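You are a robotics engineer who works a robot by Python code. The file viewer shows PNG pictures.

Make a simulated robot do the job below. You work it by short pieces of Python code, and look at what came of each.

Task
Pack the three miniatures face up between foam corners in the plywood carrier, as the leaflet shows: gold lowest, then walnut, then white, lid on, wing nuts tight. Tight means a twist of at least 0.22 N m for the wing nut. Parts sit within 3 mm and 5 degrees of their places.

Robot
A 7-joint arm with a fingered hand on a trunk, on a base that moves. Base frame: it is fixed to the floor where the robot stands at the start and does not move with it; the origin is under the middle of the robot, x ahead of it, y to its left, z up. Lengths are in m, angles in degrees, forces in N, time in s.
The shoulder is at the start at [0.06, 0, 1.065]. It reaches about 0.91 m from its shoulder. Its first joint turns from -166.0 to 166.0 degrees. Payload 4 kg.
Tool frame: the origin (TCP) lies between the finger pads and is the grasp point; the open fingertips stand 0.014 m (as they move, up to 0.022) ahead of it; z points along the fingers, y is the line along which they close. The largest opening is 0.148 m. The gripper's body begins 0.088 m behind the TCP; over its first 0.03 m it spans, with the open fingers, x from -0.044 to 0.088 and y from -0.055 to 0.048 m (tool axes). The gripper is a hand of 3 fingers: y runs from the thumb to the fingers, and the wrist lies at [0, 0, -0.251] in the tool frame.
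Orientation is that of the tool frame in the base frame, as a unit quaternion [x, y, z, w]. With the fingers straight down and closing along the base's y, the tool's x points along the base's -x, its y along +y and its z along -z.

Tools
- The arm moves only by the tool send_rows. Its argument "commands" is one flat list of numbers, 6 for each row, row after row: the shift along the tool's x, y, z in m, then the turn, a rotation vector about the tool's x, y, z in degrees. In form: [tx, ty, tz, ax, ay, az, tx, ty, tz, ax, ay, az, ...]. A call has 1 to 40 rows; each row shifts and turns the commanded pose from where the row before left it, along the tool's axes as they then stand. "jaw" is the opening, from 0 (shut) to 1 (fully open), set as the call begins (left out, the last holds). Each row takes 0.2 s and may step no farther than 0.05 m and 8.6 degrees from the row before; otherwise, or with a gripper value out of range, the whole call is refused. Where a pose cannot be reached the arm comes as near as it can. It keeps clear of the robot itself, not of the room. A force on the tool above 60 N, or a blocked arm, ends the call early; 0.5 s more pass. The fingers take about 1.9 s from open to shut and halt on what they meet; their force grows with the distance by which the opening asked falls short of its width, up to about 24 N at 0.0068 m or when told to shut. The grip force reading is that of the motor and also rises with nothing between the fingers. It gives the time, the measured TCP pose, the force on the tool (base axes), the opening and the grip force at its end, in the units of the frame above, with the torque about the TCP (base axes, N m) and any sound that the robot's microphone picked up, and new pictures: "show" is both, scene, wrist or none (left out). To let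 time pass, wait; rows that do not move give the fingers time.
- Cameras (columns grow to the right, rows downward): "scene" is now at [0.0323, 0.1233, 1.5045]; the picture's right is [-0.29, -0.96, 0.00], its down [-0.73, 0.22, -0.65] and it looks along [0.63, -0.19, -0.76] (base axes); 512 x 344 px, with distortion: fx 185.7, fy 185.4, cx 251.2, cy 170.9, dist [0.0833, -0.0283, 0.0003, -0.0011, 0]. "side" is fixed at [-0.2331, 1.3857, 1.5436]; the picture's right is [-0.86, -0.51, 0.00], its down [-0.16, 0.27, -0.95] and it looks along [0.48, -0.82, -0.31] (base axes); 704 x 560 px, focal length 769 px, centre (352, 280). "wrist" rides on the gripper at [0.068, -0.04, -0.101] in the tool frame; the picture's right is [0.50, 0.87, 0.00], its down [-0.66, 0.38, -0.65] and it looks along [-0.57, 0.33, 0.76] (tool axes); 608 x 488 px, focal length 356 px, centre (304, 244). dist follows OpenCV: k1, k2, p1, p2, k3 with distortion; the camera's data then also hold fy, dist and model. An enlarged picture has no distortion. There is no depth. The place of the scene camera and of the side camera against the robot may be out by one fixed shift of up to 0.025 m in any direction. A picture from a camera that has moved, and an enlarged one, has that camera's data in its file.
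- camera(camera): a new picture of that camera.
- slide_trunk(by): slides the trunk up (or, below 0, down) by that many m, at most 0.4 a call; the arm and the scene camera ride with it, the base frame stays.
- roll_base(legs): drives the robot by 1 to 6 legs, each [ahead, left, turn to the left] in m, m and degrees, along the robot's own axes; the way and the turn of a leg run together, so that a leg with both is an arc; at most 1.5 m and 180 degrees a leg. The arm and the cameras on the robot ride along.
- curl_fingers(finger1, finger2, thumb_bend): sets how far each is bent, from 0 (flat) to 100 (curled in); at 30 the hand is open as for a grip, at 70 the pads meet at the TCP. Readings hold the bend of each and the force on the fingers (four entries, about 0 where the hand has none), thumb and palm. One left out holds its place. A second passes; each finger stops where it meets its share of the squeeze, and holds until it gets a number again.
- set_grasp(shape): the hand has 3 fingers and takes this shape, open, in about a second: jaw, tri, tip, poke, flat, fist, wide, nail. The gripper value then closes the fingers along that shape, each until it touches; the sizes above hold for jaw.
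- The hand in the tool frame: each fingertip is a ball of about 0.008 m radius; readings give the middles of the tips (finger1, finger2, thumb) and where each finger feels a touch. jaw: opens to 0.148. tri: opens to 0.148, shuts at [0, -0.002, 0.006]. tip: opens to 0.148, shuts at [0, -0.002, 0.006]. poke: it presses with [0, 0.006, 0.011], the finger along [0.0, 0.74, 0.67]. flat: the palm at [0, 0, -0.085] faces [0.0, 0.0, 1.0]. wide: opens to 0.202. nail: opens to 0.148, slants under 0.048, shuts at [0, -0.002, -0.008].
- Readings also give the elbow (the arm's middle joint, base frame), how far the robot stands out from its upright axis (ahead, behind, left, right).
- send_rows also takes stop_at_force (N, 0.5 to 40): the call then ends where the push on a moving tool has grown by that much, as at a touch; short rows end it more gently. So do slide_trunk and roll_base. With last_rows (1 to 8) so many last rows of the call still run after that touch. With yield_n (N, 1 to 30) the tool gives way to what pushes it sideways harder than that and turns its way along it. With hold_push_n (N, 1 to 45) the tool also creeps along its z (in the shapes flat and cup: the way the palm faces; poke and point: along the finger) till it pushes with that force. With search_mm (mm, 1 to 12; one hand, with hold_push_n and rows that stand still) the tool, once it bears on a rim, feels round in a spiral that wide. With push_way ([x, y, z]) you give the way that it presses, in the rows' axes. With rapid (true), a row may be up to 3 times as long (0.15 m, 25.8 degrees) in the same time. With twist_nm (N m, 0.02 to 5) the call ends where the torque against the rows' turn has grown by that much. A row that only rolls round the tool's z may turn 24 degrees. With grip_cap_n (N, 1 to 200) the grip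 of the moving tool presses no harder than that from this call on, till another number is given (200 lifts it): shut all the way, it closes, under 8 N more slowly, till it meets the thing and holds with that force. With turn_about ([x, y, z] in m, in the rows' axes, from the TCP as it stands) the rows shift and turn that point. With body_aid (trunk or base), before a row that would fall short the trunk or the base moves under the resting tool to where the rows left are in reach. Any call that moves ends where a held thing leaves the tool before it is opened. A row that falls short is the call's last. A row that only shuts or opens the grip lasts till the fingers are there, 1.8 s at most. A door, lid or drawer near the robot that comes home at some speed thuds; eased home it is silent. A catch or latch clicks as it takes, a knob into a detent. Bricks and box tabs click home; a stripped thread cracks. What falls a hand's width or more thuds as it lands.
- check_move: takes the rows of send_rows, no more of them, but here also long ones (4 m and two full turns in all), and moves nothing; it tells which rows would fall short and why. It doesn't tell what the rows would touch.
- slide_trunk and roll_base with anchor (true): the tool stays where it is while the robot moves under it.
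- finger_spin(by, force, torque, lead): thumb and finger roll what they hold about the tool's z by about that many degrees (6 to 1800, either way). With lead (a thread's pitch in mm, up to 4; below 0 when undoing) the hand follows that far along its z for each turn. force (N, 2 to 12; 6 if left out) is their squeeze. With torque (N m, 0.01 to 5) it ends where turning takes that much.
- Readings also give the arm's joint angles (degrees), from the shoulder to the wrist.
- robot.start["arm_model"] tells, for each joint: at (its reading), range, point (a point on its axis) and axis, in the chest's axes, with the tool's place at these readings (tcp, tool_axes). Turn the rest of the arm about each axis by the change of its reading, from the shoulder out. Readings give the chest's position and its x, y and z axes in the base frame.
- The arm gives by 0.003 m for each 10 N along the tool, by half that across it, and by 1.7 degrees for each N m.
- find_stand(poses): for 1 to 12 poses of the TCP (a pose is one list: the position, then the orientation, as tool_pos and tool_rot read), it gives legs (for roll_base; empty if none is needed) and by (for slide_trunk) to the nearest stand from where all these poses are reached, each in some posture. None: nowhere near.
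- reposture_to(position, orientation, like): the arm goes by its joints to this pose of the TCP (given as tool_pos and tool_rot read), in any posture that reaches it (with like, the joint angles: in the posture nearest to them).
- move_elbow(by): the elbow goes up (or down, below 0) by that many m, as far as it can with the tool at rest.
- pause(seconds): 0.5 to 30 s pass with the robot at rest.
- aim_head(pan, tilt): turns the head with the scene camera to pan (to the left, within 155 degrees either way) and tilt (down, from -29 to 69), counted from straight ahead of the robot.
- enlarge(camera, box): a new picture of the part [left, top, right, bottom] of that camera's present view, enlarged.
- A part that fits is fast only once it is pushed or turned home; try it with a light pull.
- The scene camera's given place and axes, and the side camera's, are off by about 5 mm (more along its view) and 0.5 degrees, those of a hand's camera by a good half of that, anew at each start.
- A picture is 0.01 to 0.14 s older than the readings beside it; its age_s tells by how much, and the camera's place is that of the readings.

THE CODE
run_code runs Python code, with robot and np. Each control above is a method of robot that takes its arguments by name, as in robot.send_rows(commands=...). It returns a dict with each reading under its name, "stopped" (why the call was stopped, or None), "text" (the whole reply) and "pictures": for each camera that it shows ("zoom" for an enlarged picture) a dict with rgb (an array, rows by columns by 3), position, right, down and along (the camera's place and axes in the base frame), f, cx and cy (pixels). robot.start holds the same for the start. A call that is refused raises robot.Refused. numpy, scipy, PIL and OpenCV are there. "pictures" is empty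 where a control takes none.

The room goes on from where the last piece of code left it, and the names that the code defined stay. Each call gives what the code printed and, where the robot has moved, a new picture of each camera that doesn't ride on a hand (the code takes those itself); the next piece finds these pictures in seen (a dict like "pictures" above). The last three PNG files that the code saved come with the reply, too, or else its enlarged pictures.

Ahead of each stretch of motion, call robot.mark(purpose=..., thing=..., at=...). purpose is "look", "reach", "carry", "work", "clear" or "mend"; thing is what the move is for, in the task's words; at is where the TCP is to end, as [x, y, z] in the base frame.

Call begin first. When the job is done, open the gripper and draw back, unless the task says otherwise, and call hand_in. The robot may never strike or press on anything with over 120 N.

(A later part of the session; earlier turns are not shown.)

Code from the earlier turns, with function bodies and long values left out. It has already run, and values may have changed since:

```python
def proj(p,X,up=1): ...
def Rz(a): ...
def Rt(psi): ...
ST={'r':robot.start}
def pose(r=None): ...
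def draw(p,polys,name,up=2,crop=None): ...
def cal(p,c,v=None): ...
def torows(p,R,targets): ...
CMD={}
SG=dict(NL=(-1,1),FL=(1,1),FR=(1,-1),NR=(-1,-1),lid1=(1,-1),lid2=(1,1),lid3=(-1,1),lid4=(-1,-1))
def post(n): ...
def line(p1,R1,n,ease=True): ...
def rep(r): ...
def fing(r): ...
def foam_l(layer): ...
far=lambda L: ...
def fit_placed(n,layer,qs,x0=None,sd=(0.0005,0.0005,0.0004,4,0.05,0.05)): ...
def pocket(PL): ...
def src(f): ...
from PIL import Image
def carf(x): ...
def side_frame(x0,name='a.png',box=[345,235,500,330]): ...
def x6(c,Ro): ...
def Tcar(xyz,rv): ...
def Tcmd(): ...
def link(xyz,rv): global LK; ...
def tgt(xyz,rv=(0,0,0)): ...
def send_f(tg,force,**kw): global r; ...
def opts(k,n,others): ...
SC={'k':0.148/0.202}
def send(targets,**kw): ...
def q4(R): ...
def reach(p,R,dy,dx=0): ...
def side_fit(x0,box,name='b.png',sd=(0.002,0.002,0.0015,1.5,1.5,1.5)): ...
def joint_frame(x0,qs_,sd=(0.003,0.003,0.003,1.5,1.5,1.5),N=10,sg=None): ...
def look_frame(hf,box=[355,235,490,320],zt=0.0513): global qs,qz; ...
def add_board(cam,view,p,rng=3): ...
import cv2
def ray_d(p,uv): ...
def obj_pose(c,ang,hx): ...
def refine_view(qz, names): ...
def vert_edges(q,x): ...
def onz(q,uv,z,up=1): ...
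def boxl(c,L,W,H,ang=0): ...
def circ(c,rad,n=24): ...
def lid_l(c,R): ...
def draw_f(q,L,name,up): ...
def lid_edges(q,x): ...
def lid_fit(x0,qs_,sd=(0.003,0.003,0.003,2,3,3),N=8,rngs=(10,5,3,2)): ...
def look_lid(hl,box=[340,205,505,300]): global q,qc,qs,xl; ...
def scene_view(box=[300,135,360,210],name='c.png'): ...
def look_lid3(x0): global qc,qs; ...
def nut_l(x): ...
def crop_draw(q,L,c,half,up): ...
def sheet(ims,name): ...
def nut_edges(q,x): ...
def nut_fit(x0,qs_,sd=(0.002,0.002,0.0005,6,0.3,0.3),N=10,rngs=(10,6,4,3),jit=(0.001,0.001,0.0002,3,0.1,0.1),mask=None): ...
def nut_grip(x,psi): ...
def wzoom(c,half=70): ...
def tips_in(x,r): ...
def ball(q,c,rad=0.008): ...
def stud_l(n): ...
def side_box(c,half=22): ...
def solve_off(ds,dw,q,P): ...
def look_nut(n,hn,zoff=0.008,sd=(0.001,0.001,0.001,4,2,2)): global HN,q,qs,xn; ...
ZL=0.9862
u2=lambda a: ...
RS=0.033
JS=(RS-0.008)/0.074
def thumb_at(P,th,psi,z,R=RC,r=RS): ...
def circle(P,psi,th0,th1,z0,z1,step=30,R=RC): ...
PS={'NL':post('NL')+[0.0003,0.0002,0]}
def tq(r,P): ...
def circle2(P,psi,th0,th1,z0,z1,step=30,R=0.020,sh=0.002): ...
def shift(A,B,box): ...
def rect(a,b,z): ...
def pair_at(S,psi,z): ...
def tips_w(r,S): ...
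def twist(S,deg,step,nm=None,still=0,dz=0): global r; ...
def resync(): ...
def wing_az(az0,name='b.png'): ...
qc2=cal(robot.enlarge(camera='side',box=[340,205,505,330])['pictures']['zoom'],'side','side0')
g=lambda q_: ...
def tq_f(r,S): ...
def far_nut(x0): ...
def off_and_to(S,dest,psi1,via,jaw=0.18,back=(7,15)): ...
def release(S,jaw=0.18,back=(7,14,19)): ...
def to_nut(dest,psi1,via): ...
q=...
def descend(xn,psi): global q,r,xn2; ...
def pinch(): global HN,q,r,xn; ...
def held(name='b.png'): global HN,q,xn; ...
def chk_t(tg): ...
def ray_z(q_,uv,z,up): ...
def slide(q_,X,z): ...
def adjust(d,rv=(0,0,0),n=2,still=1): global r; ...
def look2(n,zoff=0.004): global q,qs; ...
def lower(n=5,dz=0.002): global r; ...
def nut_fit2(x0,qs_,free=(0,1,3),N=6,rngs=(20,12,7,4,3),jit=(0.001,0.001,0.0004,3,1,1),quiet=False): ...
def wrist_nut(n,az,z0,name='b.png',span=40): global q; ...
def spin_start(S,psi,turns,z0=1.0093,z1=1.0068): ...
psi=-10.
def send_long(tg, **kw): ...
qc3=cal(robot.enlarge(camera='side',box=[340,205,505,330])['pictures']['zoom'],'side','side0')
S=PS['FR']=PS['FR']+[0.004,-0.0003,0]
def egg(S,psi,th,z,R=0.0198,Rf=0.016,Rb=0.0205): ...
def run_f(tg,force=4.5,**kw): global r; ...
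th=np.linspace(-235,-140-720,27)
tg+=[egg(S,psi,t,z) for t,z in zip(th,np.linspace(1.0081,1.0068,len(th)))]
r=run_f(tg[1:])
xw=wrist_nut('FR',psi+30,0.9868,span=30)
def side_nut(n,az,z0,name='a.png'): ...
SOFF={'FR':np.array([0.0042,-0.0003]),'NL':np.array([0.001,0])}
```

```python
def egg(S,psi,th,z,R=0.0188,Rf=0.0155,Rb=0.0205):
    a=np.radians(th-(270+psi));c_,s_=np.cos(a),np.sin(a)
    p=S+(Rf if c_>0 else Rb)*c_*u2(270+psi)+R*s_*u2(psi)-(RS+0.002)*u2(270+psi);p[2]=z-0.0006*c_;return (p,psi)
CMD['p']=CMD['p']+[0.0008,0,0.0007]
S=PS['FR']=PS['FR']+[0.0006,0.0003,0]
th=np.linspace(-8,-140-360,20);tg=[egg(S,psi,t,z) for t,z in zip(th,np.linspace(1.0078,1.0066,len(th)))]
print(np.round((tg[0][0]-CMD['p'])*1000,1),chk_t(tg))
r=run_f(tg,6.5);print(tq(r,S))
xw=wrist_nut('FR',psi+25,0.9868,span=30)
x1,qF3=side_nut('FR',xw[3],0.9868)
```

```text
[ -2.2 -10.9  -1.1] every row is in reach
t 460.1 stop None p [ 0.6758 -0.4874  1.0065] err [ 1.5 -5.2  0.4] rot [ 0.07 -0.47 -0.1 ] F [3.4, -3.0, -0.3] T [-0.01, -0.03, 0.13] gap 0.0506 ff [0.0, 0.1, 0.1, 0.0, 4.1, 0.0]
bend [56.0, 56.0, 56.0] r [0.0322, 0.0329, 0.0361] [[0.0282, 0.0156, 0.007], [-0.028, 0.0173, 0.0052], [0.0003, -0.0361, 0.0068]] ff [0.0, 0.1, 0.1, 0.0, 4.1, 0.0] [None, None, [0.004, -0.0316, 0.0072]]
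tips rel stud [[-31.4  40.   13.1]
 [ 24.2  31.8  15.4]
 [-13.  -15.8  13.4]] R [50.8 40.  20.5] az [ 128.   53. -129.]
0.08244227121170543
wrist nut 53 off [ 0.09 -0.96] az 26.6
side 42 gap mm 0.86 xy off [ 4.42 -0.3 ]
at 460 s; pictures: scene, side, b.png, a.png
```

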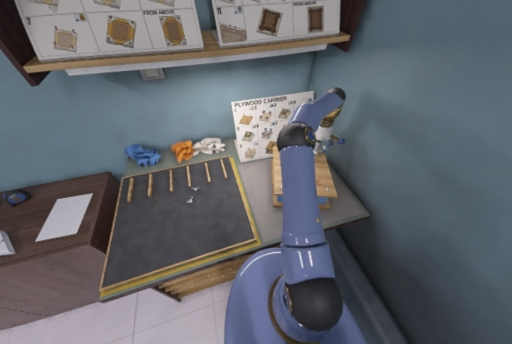

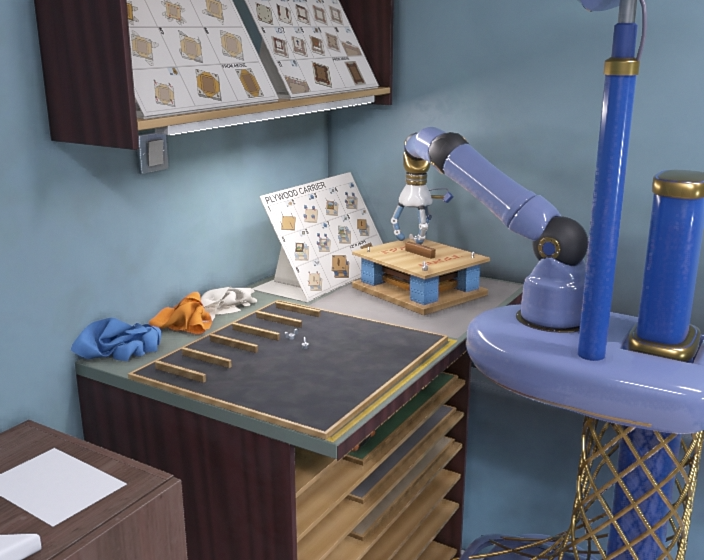

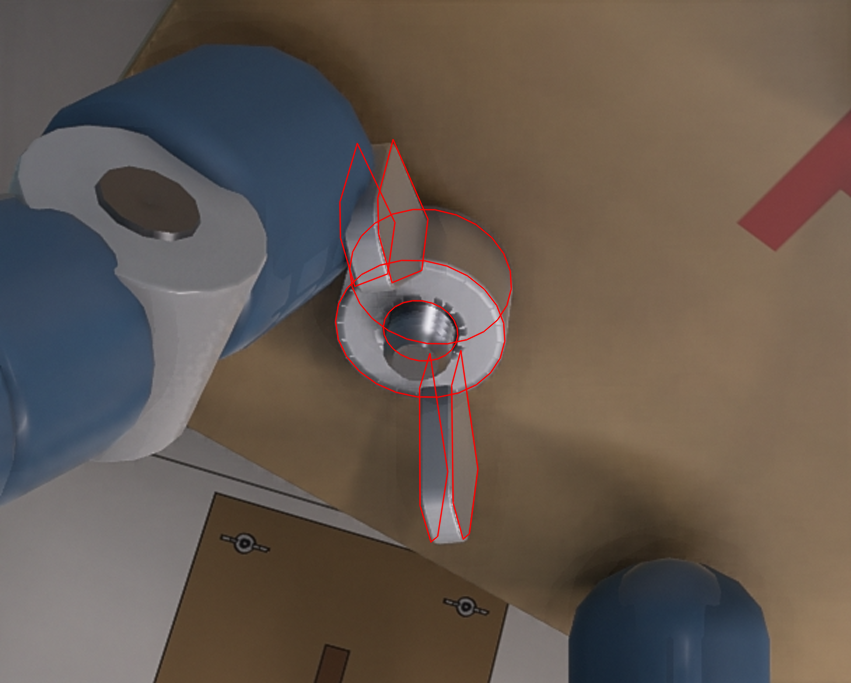

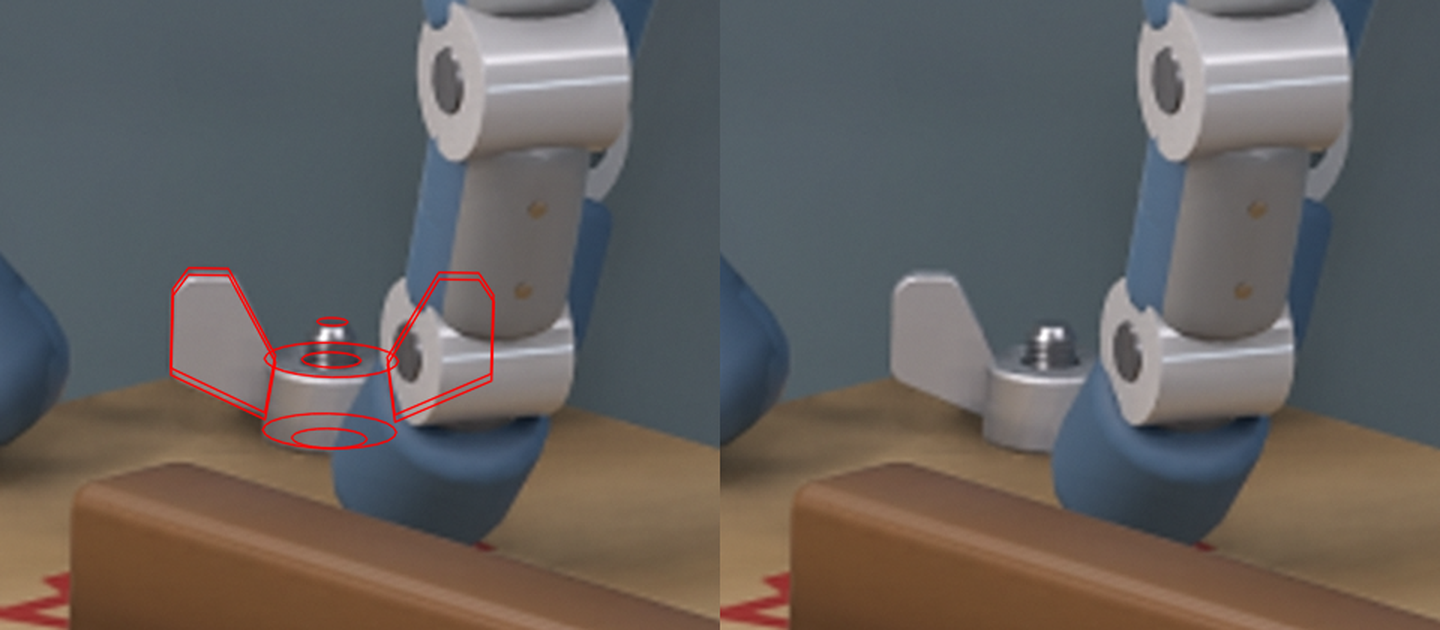

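```python
def pair_at(S,psi,z): p=S-0.008*u2(330+psi);p[2]=z;return p
CMD['p']=CMD['p']+[0.0008,-0.0035,0.0002]
S=PS['FR']=PS['FR']+[0.0,-0.0005,0]
psi=12.
tg=line(pair_at(S,psi,1.0042),Rt(psi),4);tg+=[tg[-1]]*2
robot.mark(purpose='work',thing='wing nut',at=[float(v) for v in tg[-1][0]])
r=send(tg);CMD['y']=psi;rep(r);fing(r)
xw=wrist_nut('FR',26.6,0.9868,span=0)
p,R=pose();print('stud from hand',np.round((xw[:2]-p[:2])*1000,1),'wanted',np.round(8*u2(330+psi)[:2],1))
```

```text
t 461.4 stop None p [ 0.6741 -0.5047  1.003 ] err [-0.5  0.4 -1.2] rot [ 0.25 -0.2  -0.29] F [0.5, -0.5, 0.3] T [0.01, -0.03, -0.05] gap 0.0489 ff [0.0, 0.1, 0.1, 0.0, 0.0, 0.0]
bend [56.0, 56.0, 57.0] r [0.0322, 0.0329, 0.0335] [[0.0282, 0.0156, 0.007], [-0.028, 0.0173, 0.0052], [-0.0006, -0.0335, 0.0064]] ff [0.0, 0.1, 0.1, 0.0, 0.0, 0.0] None
wrist nut 43 off [-0.82 -0.25] az 25.0
stud from hand [ 7.3 -3.1] wanted [ 7.6 -2.5]
at 461 s; pictures: scene, side, b.png
```

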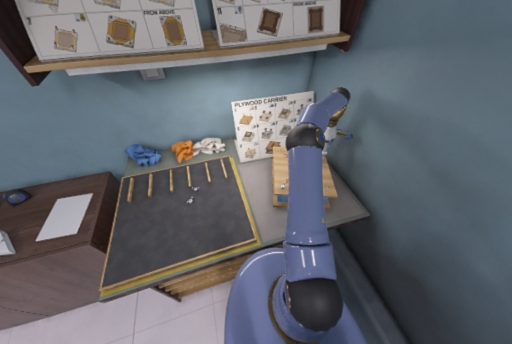

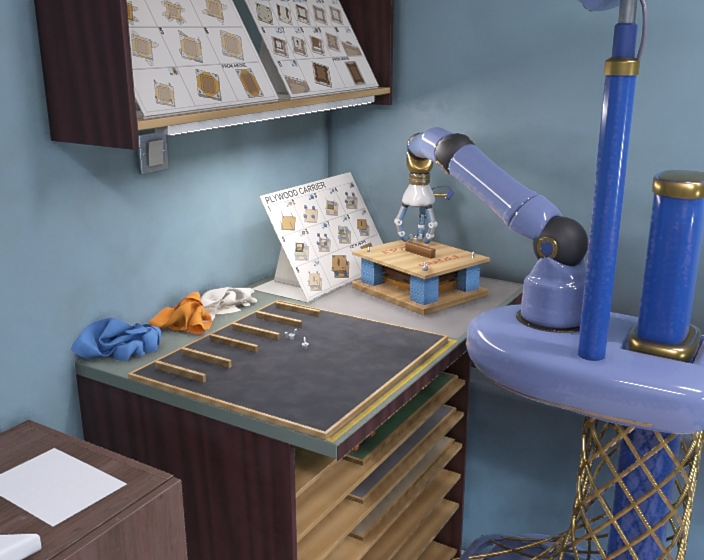

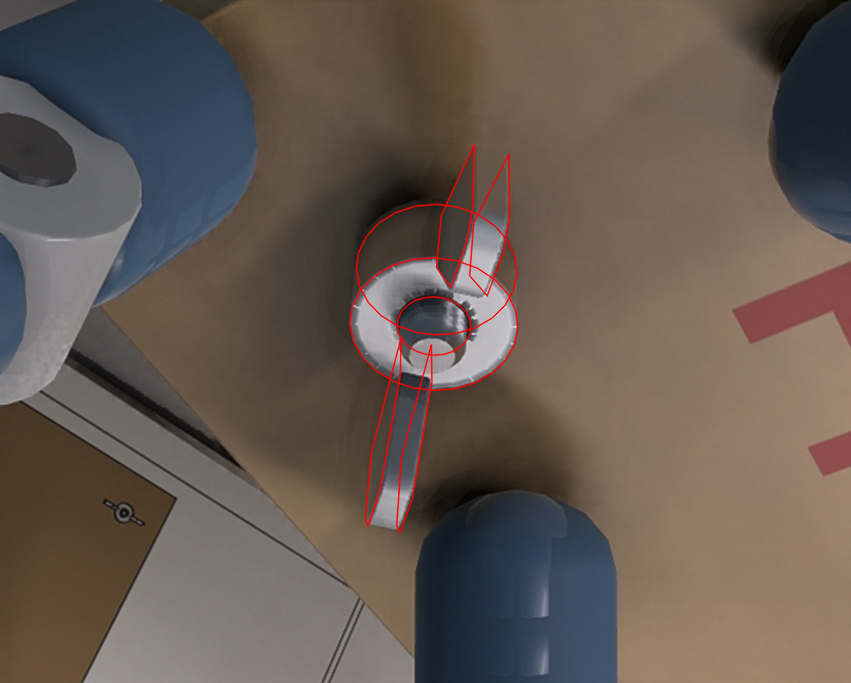

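```python
r=robot.curl_fingers(finger2=74,thumb_bend=71.8);ST['r']=r;rep(r);fing(r);tips_w(r,S);print(tq(r,S))
S=PS['FR']=PS['FR']+[-0.0003,-0.0004,0]
print(chk_t([(pair_at(S,y,1.004),float(y)) for y in np.arange(0,-251,-25)]))
if max(r['finger forces'])<12 and np.hypot(*r['ft_force'][:2])<7:
    robot.mark(purpose='work',thing='wing nut',at=[float(v) for v in pair_at(S,-200,1.003)])
    r=twist(S,256,8,0.17);print('by fingers %.3f'%tq_f(r,S))
    xw=wrist_nut('FR',CMD['y']+32,0.9864,span=10)
    x1,qF4=side_nut('FR',xw[3],0.9864)
```

```text
t 462.7 stop None p [ 0.6743 -0.5051  1.0052] err [-0.3 -0.   1. ] rot [ 0.14 -0.22 -0.29] F [-0.3, -3.8, 1.1] T [-0.07, 0.04, -0.04] gap 0.0243 ff [0.1, 3.1, 0.0, 0.0, 6.5, 0.0]
bend [56.0, 66.0, 69.0] r [0.0322, 0.0162, 0.0103] [[0.0282, 0.0156, 0.007], [-0.0134, 0.0091, 0.006], [0.0002, -0.0103, 0.0073]] ff [0.1, 3.1, 0.0, 0.0, 6.5, 0.0] [None, [-0.0105, 0.0026, 0.0083], [-0.002, -0.0088, 0.0083]]
tips rel stud [[-38.7  12.   11.9]
 [  3.4  14.1  13.1]
 [ -6.   -7.7  11.7]] R [40.5 14.5  9.7] az [ 163.   76. -128.]
-0.009230856118287487
every row is in reach
t 467.4 stop stopped in row 16: the torque grew by the amount asked; the commanded pose is now the measured one p [ 0.6835 -0.5019  1.0036] err [-4.7  1.4 -0.6] rot [0.25 0.04 0.  ] F [-3.4, 0.1, 0.7] T [-0.03, 0.05, 0.14] gap 0.0215 ff [0.1, 8.8, 0.0, 0.0, 12.0, 0.0]
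bend [56.0, 68.0, 70.0] r [0.0333, 0.0145, 0.0057] [[0.0288, 0.0167, 0.0064], [-0.0069, 0.0127, 0.0054], [0.0001, -0.0057, 0.0063]] ff [0.1, 8.8, 0.0, 0.0, 12.0, 0.0] [None, [-0.0127, 0.0104, 0.0022], [0.001, -0.0051, 0.0058]]
tips rel stud [[27.2 27.3 11.1]
 [11.1 -4.8 11.9]
 [-3.7  8.1 11.1]] R [38.6 12.1  8.9] az [ 45. -23. 115.]
turned 122.2 psi -110.2 torque about stud 0.161
by fingers 0.214
wrist nut 27 off [1.23 1.57] az -76.2
side 25 gap mm -0.94 xy off [ 5.85 -0.3 ]
at 467 s; pictures: scene, side, b.png, a.png
```

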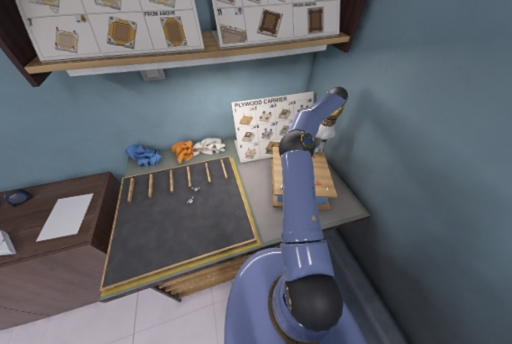

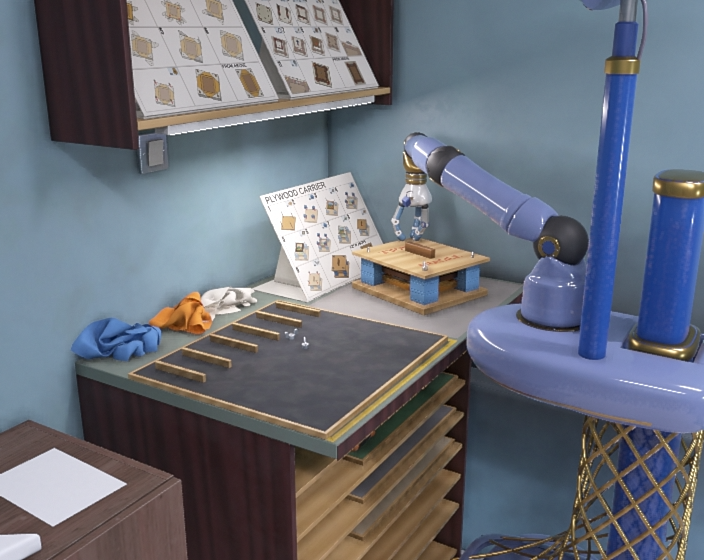

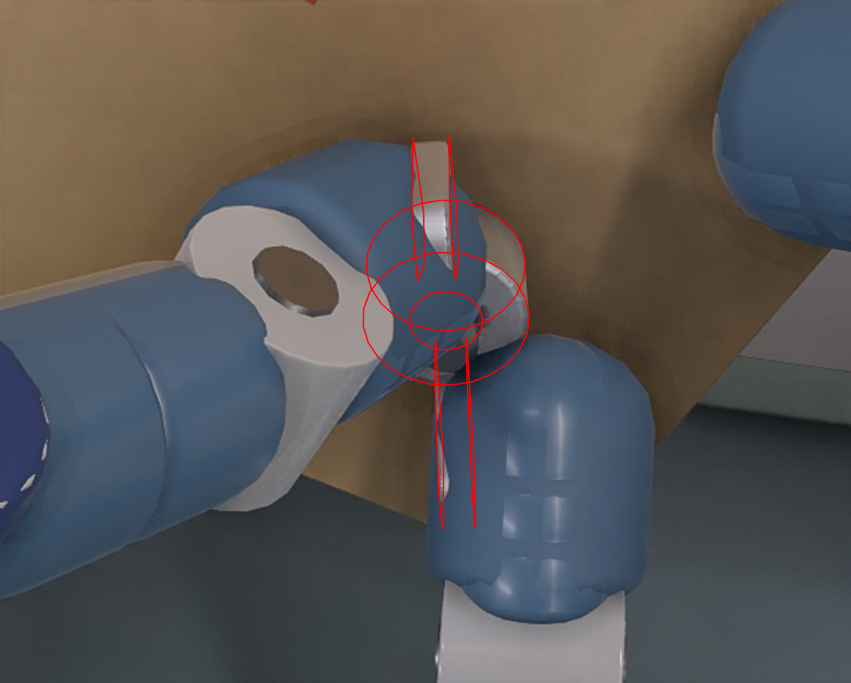

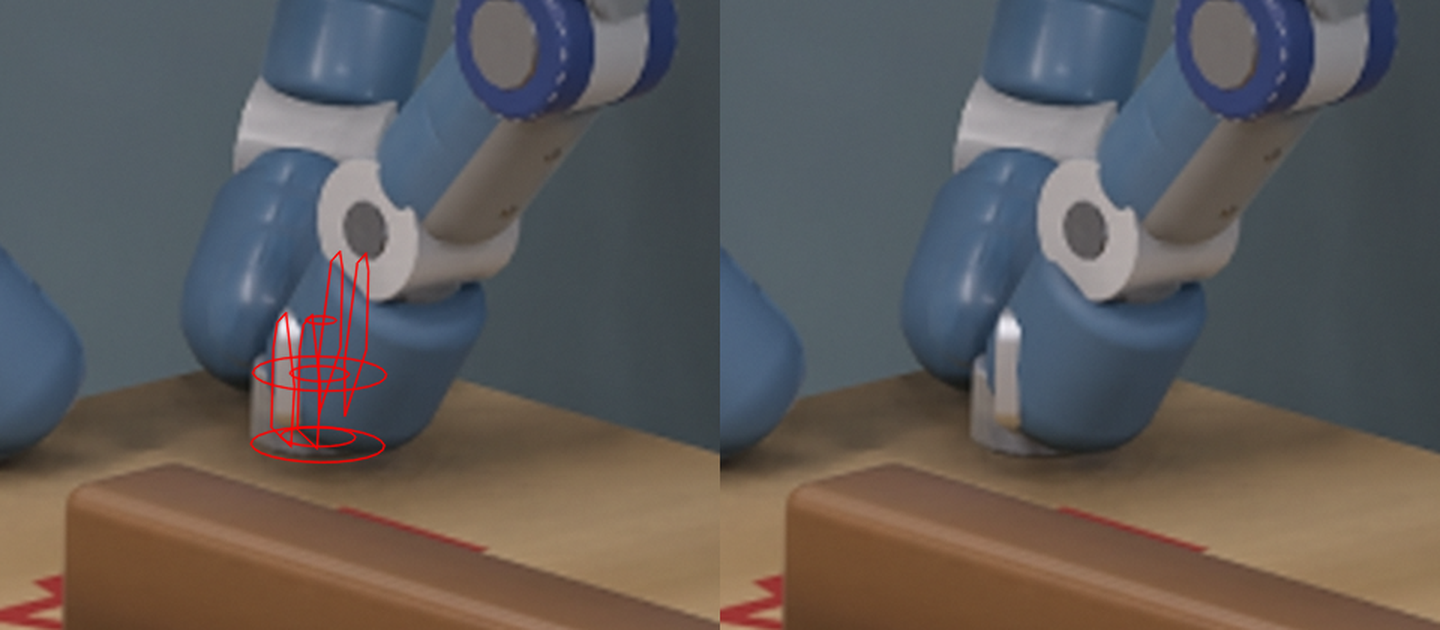

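```python
resync()
S=PS['FR']=PS['FR']+[0.0012,0.0008,0]
tgt=S-0.0094*u2(343+CMD['y']);tgt[2]=1.0021
robot.mark(purpose='mend',thing='wing nut',at=[float(v) for v in tgt])
r=robot.curl_fingers(thumb_bend=63);ST['r']=r;rep(r);fing(r)
tg=line(tgt,CMD['R'],2);tg+=[tg[-1]]*2;y_=CMD['y']
r=send(tg);CMD['y']=y_;rep(r);fing(r);tips_w(r,S)
xw=wrist_nut('FR',-76,0.9864,span=0)
p,R=pose();print('stud in hand',np.round(Rz(-CMD['y'])[:2,:2]@(xw[:2]-p[:2])*1000,1))
x1,qF4=side_nut('FR',xw[3],0.9864)
```

```text
t 468.7 stop None p [ 0.6853 -0.502   1.0036] err [ 1.8 -0.1  0. ] rot [-0.12 -0.22 -0.32] F [0.1, 0.2, 0.0] T [-0.03, 0.02, 0.02] gap 0.0307 ff [0.0, 0.4, 0.0, 0.0, 0.1, 0.1]
bend [56.0, 68.0, 63.0] r [0.0333, 0.0145, 0.019] [[0.0288, 0.0167, 0.0064], [-0.0069, 0.0127, 0.0054], [0.0001, -0.019, 0.0063]] ff [0.0, 0.4, 0.0, 0.0, 0.1, 0.1] [None, [-0.0108, 0.0083, 0.0034], None]
t 470.0 stop None p [ 0.6894 -0.5008  1.0029] err [ 0.6 -1.1  0.8] rot [-0.12 -0.22 -0.32] F [-1.0, 1.1, 0.6] T [0.02, 0.03, 0.0] gap 0.0324 ff [0.0, 0.0, 0.0, 0.1, 1.1, 0.1]
bend [56.0, 68.0, 63.0] r [0.0333, 0.0145, 0.0206] [[0.0288, 0.0167, 0.0064], [-0.0069, 0.0127, 0.0054], [0.0008, -0.0206, 0.0062]] ff [0.0, 0.0, 0.0, 0.1, 1.1, 0.1] [None, None, [0.0038, -0.0155, 0.0059]]
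tips rel stud [[ 32.1  27.5  10.4]
 [ 15.8  -4.6  11.3]
 [-12.7  14.3  10.5]] R [42.2 16.4 19.1] az [ 41. -16. 132.]
wrist nut 45 off [-0.96 -0.65] az -75.8
stud in hand [ 9.1 -4.4]
side 28 gap mm 0.09 xy off [ 5.9 -0.3]
at 470 s; pictures: scene, side, b.png, a.png
```

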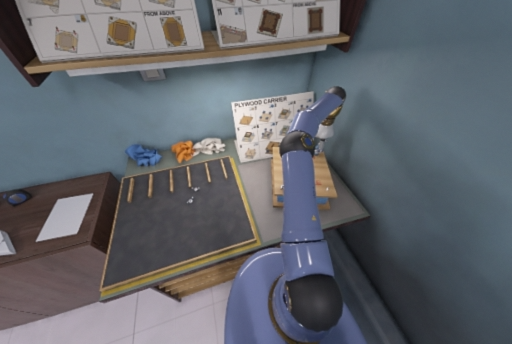

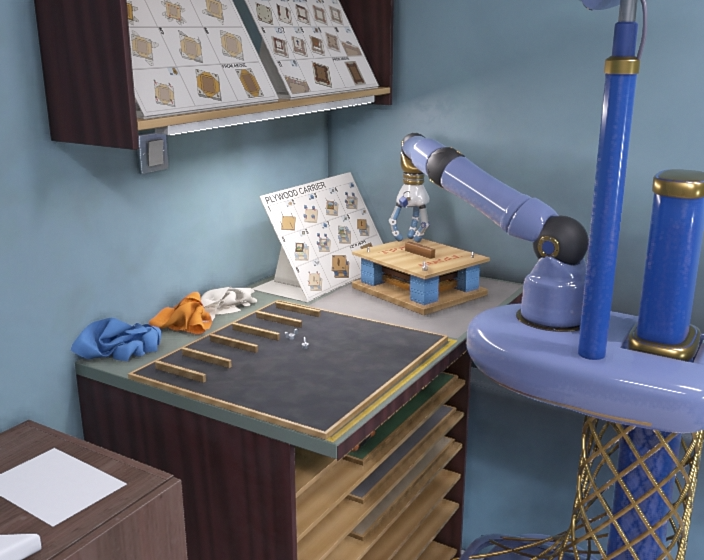

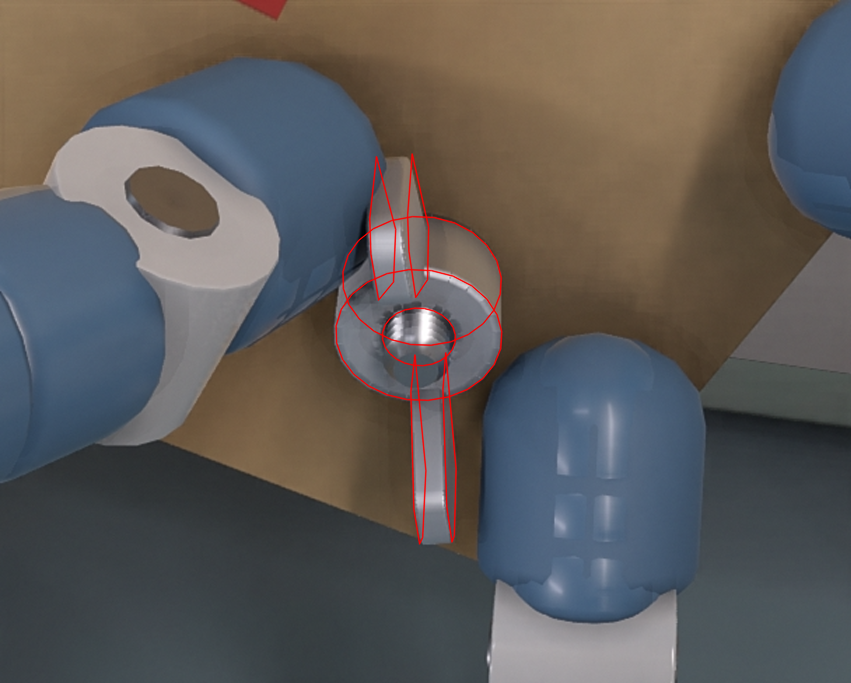

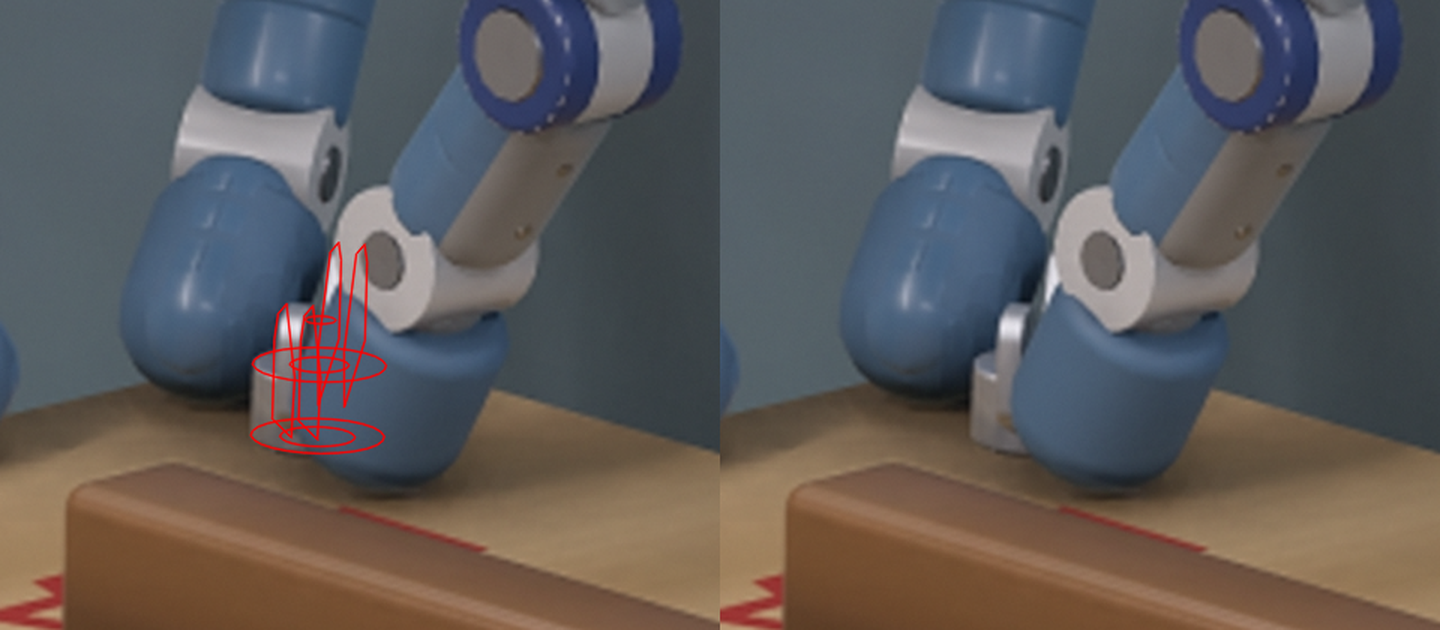

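```python
S=PS['FR']=PS['FR']+[-0.0005,-0.0003,0]
robot.mark(purpose='work',thing='wing nut',at=[float(v) for v in pair_at(S,-150,1.003)])
y_=CMD['y'];tg=line(CMD['p']+0.0045*u2(270+y_)+[0,0,-0.0003],CMD['R'],2)
r=send(tg);CMD['y']=y_;rep(r)
r=robot.curl_fingers(thumb_bend=71.5);ST['r']=r;rep(r);fing(r);tips_w(r,S);print(tq(r,S))
r=twist(S,28,4,0.25,still=2);print('by fingers %.3f'%tq_f(r,S))
xw=wrist_nut('FR',-90,0.9864,span=10)
```

```text
t 470.8 stop None p [ 0.6875 -0.4997  1.0023] err [ 2.9 -1.6  0.5] rot [-0.06 -0.32 -0.25] F [0.6, -0.9, 1.1] T [-0.01, -0.05, 0.02] gap 0.0312 ff [0.0, 0.1, 0.0, 0.0, 0.0, 0.0]
t 472.1 stop None p [ 0.682 -0.5    1.002] err [-2.6 -1.9  0.2] rot [ 0.09  0.07 -0.32] F [-7.6, 0.1, -0.3] T [0.0, 0.03, 0.05] gap 0.0223 ff [0.0, 2.1, 0.0, 0.0, 9.4, 0.0]
bend [56.0, 68.0, 70.0] r [0.0333, 0.0155, 0.0064] [[0.0288, 0.0167, 0.0064], [-0.0061, 0.0142, 0.0051], [-0.0006, -0.0064, 0.0062]] ff [0.0, 2.1, 0.0, 0.0, 9.4, 0.0] [None, [-0.0119, 0.0109, 0.0031], [0.0012, -0.005, 0.0065]]
tips rel stud [[25.1 28.6  9.5]
 [10.5 -3.2 10.6]
 [-6.8  9.2  9.6]] R [38.1 11.  11.4] az [ 49. -17. 127.]
0.10647364043797741
t 475.1 stop None p [ 0.6862 -0.5028  1.004 ] err [-2.5 -2.7  2.2] rot [ 0.44  0.23 -0.32] F [-7.6, -6.1, 6.2] T [0.37, 0.04, -0.06] gap 0.019 ff [0.0, 3.6, 0.1, 0.0, 132.7, 0.0]
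bend [56.0, 69.0, 72.0] r [0.0333, 0.0166, 0.0013] [[0.0288, 0.0167, 0.0064], [-0.0023, 0.0164, 0.002], [-0.0001, -0.0013, 0.0011]] ff [0.0, 3.6, 0.1, 0.0, 132.7, 0.0] [None, [-0.0107, 0.0169, -0.0014], [0.0009, -0.0029, 0.0081]]
tips rel stud [[36.2 11.3 11.4]
 [12.7 -9.1 15.6]
 [ 2.7  5.6 16.7]] R [37.9 15.7  6.2] az [ 17. -36.  64.]
turned 28 psi -138.2 torque about stud -0.047
by fingers 1.102
wrist nut 16 off [ 1.64 -1.6 ] az -75.5
at 475 s; pictures: scene, side, b.png
```

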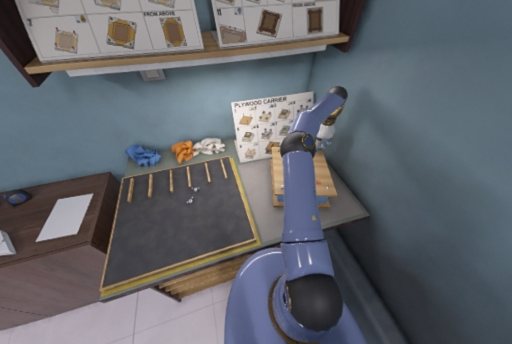

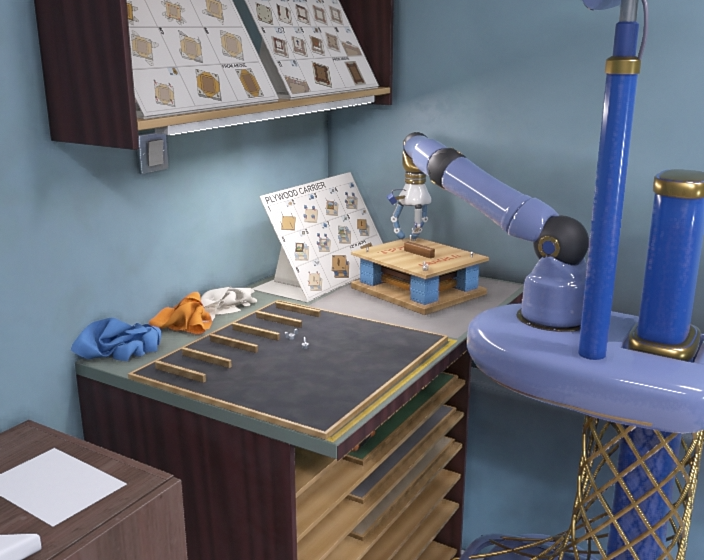

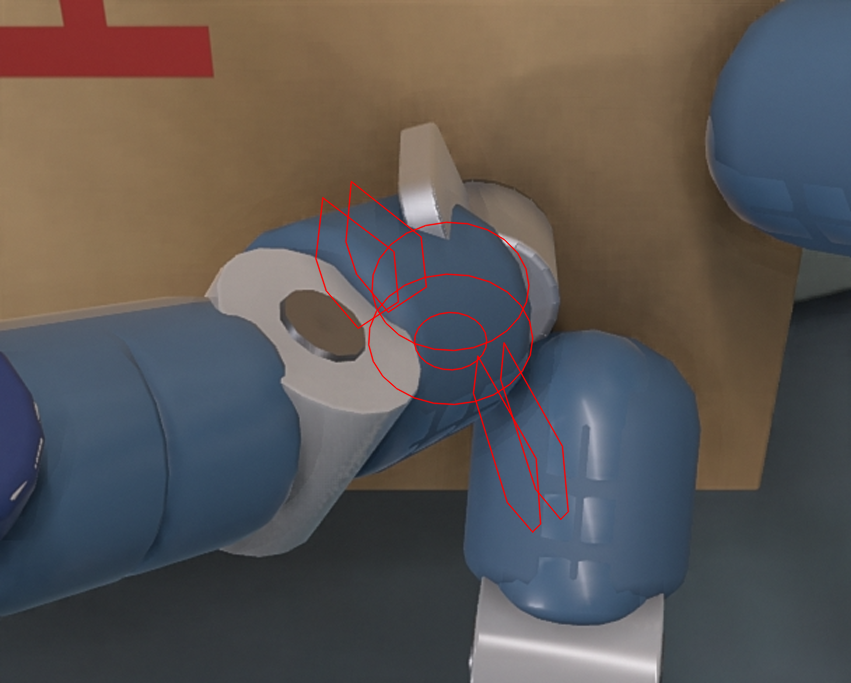

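```python
y_=CMD['y'];p0=CMD['p'].copy()
robot.mark(purpose='mend',thing='wing nut',at=[float(v) for v in p0+[0,0,0.014]])
tg=[(p0+[0,0,z],CMD['R']) for z in(0.004,0.009,0.014,0.014,0.014)]
r=send(tg,jaw=JS);CMD['y']=y_;rep(r);fing(r);print(r['text'][-200:])
xw=wrist_nut('FR',-90,0.9864,span=30)
x1,qF5=side_nut('FR',xw[3],0.9864)
qc4=cal(robot.enlarge(camera='side',box=[340,205,505,330])['pictures']['zoom'],'side','side0')
for nm,b in [('FL',(45,185,145,250)),('NR',(550,205,650,275)),('NLbase',(300,400,420,490)),('FLbase',(45,310,160,380)),('NLtop',(320,255,410,340))]: print(nm,shift(g(qc3),g(qc4),b))
draw(qc4,[l for n in SG for l in stud_l(n)],'c.png',2)
```

```text
t 476.6 stop None p [ 0.6902 -0.501   1.0159] err [ 1.5 -0.9  0.1] rot [-0.13  0.13 -0.21] F [-0.1, -0.2, 1.1] T [0.02, 0.01, 0.02] gap 0.056 ff [0.0, 0.1, 0.1, 0.0, 0.0, 0.0]
bend [50.0, 56.0, 57.0] r [0.0435, 0.0346, 0.0317] [[0.0377, 0.0218, 0.0058], [-0.0302, 0.0168, 0.0063], [0.0001, -0.0317, 0.0058]] ff [0.0, 0.1, 0.1, 0.0, 0.0, 0.0] None
09, -0.5]
stands out: [0.651, 0.352, 0.319, 0.413]
chest position: [0.1177, -0.1558, 1.1371]
chest axes: [[1.0, -0.0066, -0.0001], [0.0066, 1.0, 0.0], [0.0001, 0.0, 1.0]]
head pan, tilt: [-16.7, 49.2]
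wrist nut 21 off [3.18 2.91] az -71.1
side 19 gap mm -2.31 xy off [ 5.19 -0.3 ]
FL (-10, 2, 0.78)
NR (-9, -3, 0.95)
NLbase (2, -1, 0.96)
FLbase (-7, 3, 0.94)
NLtop (2, -1, 0.94)
at 477 s; pictures: scene, side, b.png, a.png, c.png
```

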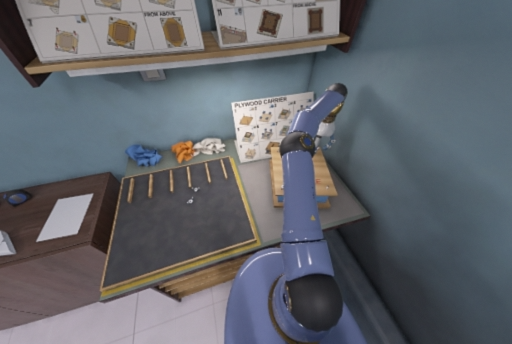

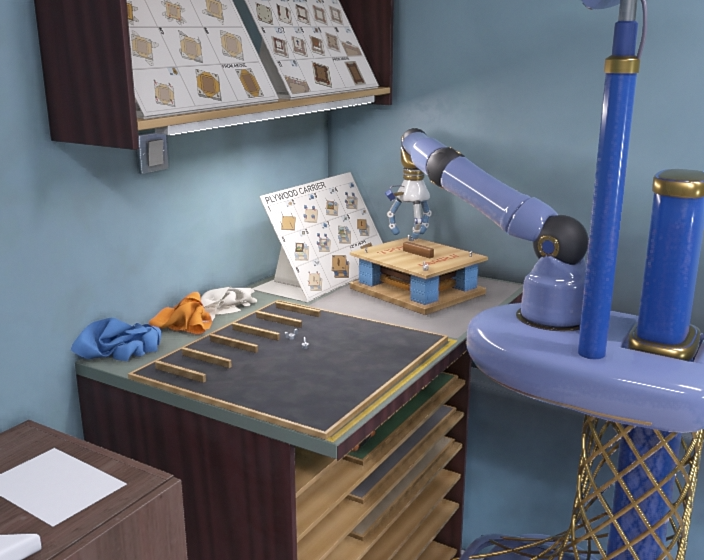

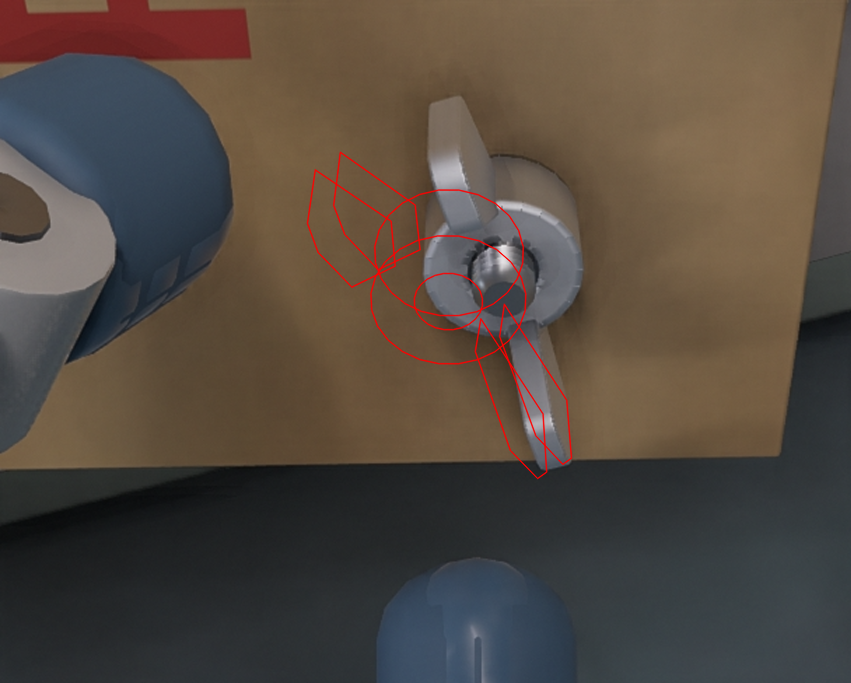

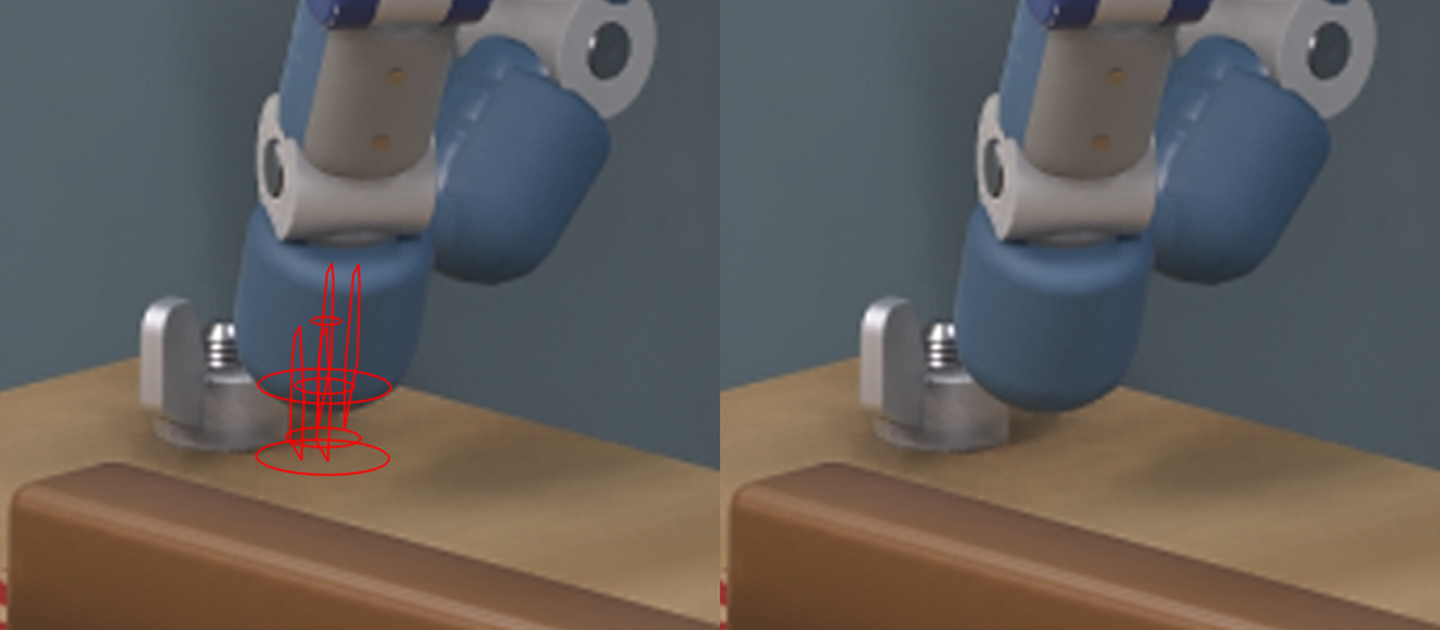

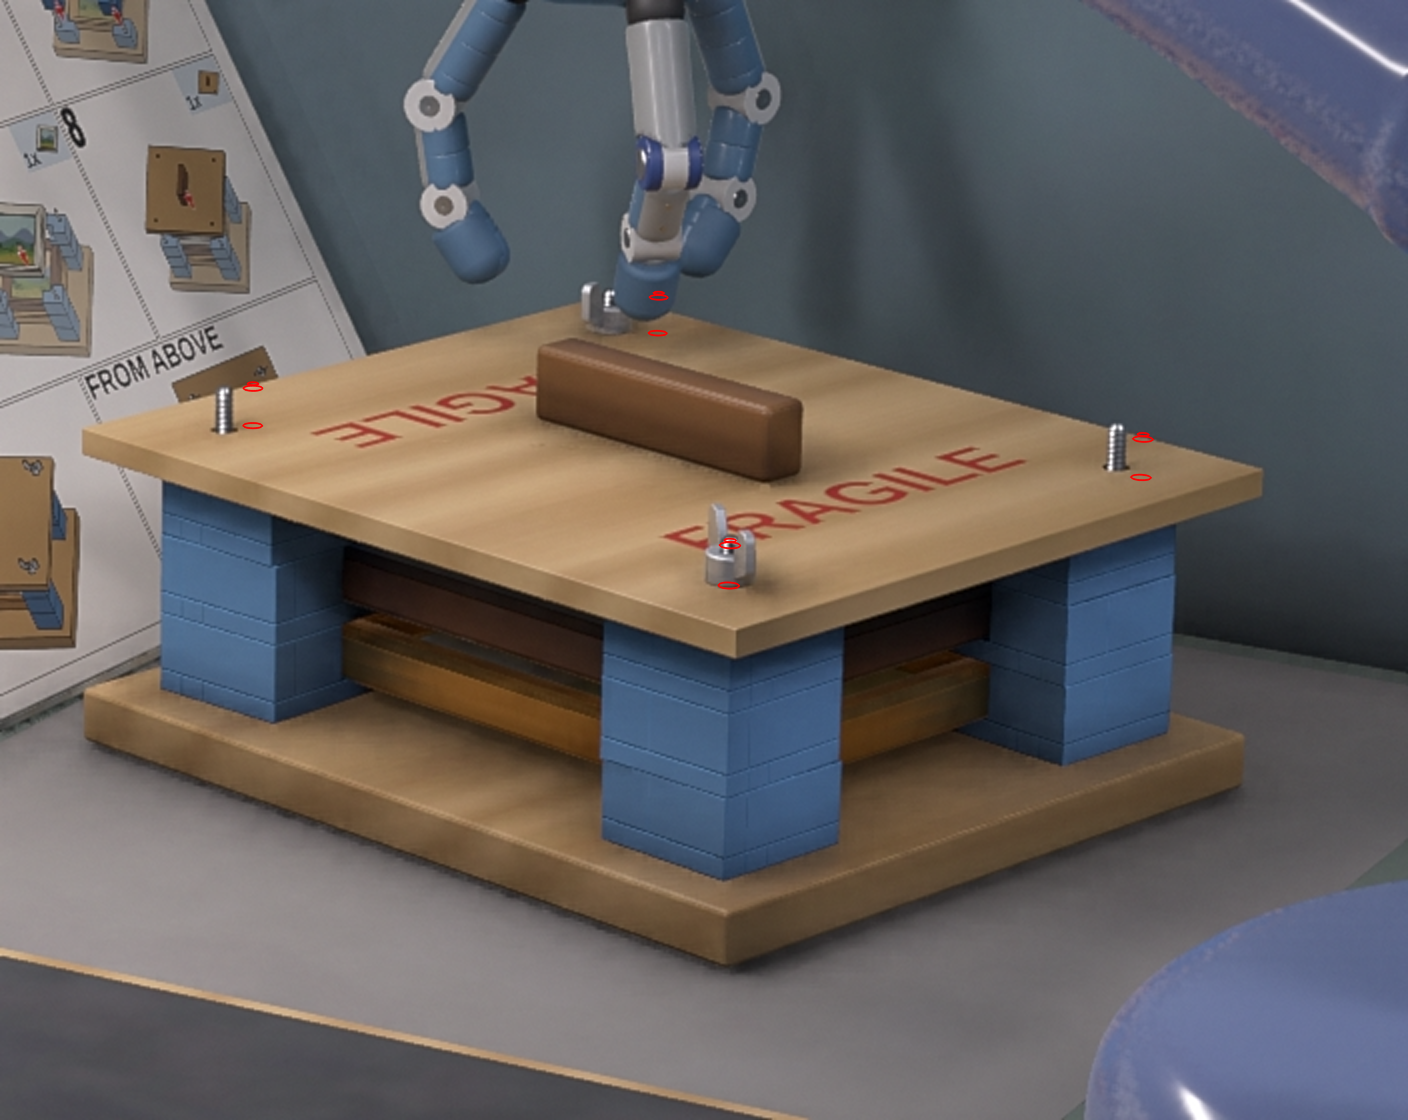

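```python
c_=ray_z(q,(503,268),ZL+0.0084,1.4);print(c_-post('FR'))
PS['FR']=np.r_[c_[:2],post('FR')[2]]
xw=wrist_nut('FR',-88,0.9863,span=10);PS['FR']=S=np.r_[xw[:2],post('FR')[2]]
print(S,CMD['y'])
# side view of the three other studs, and scene view of the carrier
def stud_side(n):
    P=post(n);qs=cal(robot.enlarge(camera='side',box=side_box(P,20))['pictures']['zoom'],'side','side0');return qs
ims=[]
for n in('FL','NR','NL'):
    qs=stud_side(n);draw(qs,stud_l(n),'_t.png',0.75);ims.append(np.asarray(Image.open('_t.png')))
Image.fromarray(np.hstack(ims)).save('a.png')
qz=cal(robot.enlarge(camera='side',box=[250,165,400,315])['pictures']['zoom'],'side','side0');draw(qz,[],'c.png',1.4)
```

```text
[ 0.0141  0.0063 -0.0052]
wrist nut 53 off [-0.14 -0.55] az -90.9
[ 0.6918 -0.5032  0.9998] -138.20399344045472
at 477 s; pictures: _t.png, a.png, c.png
```

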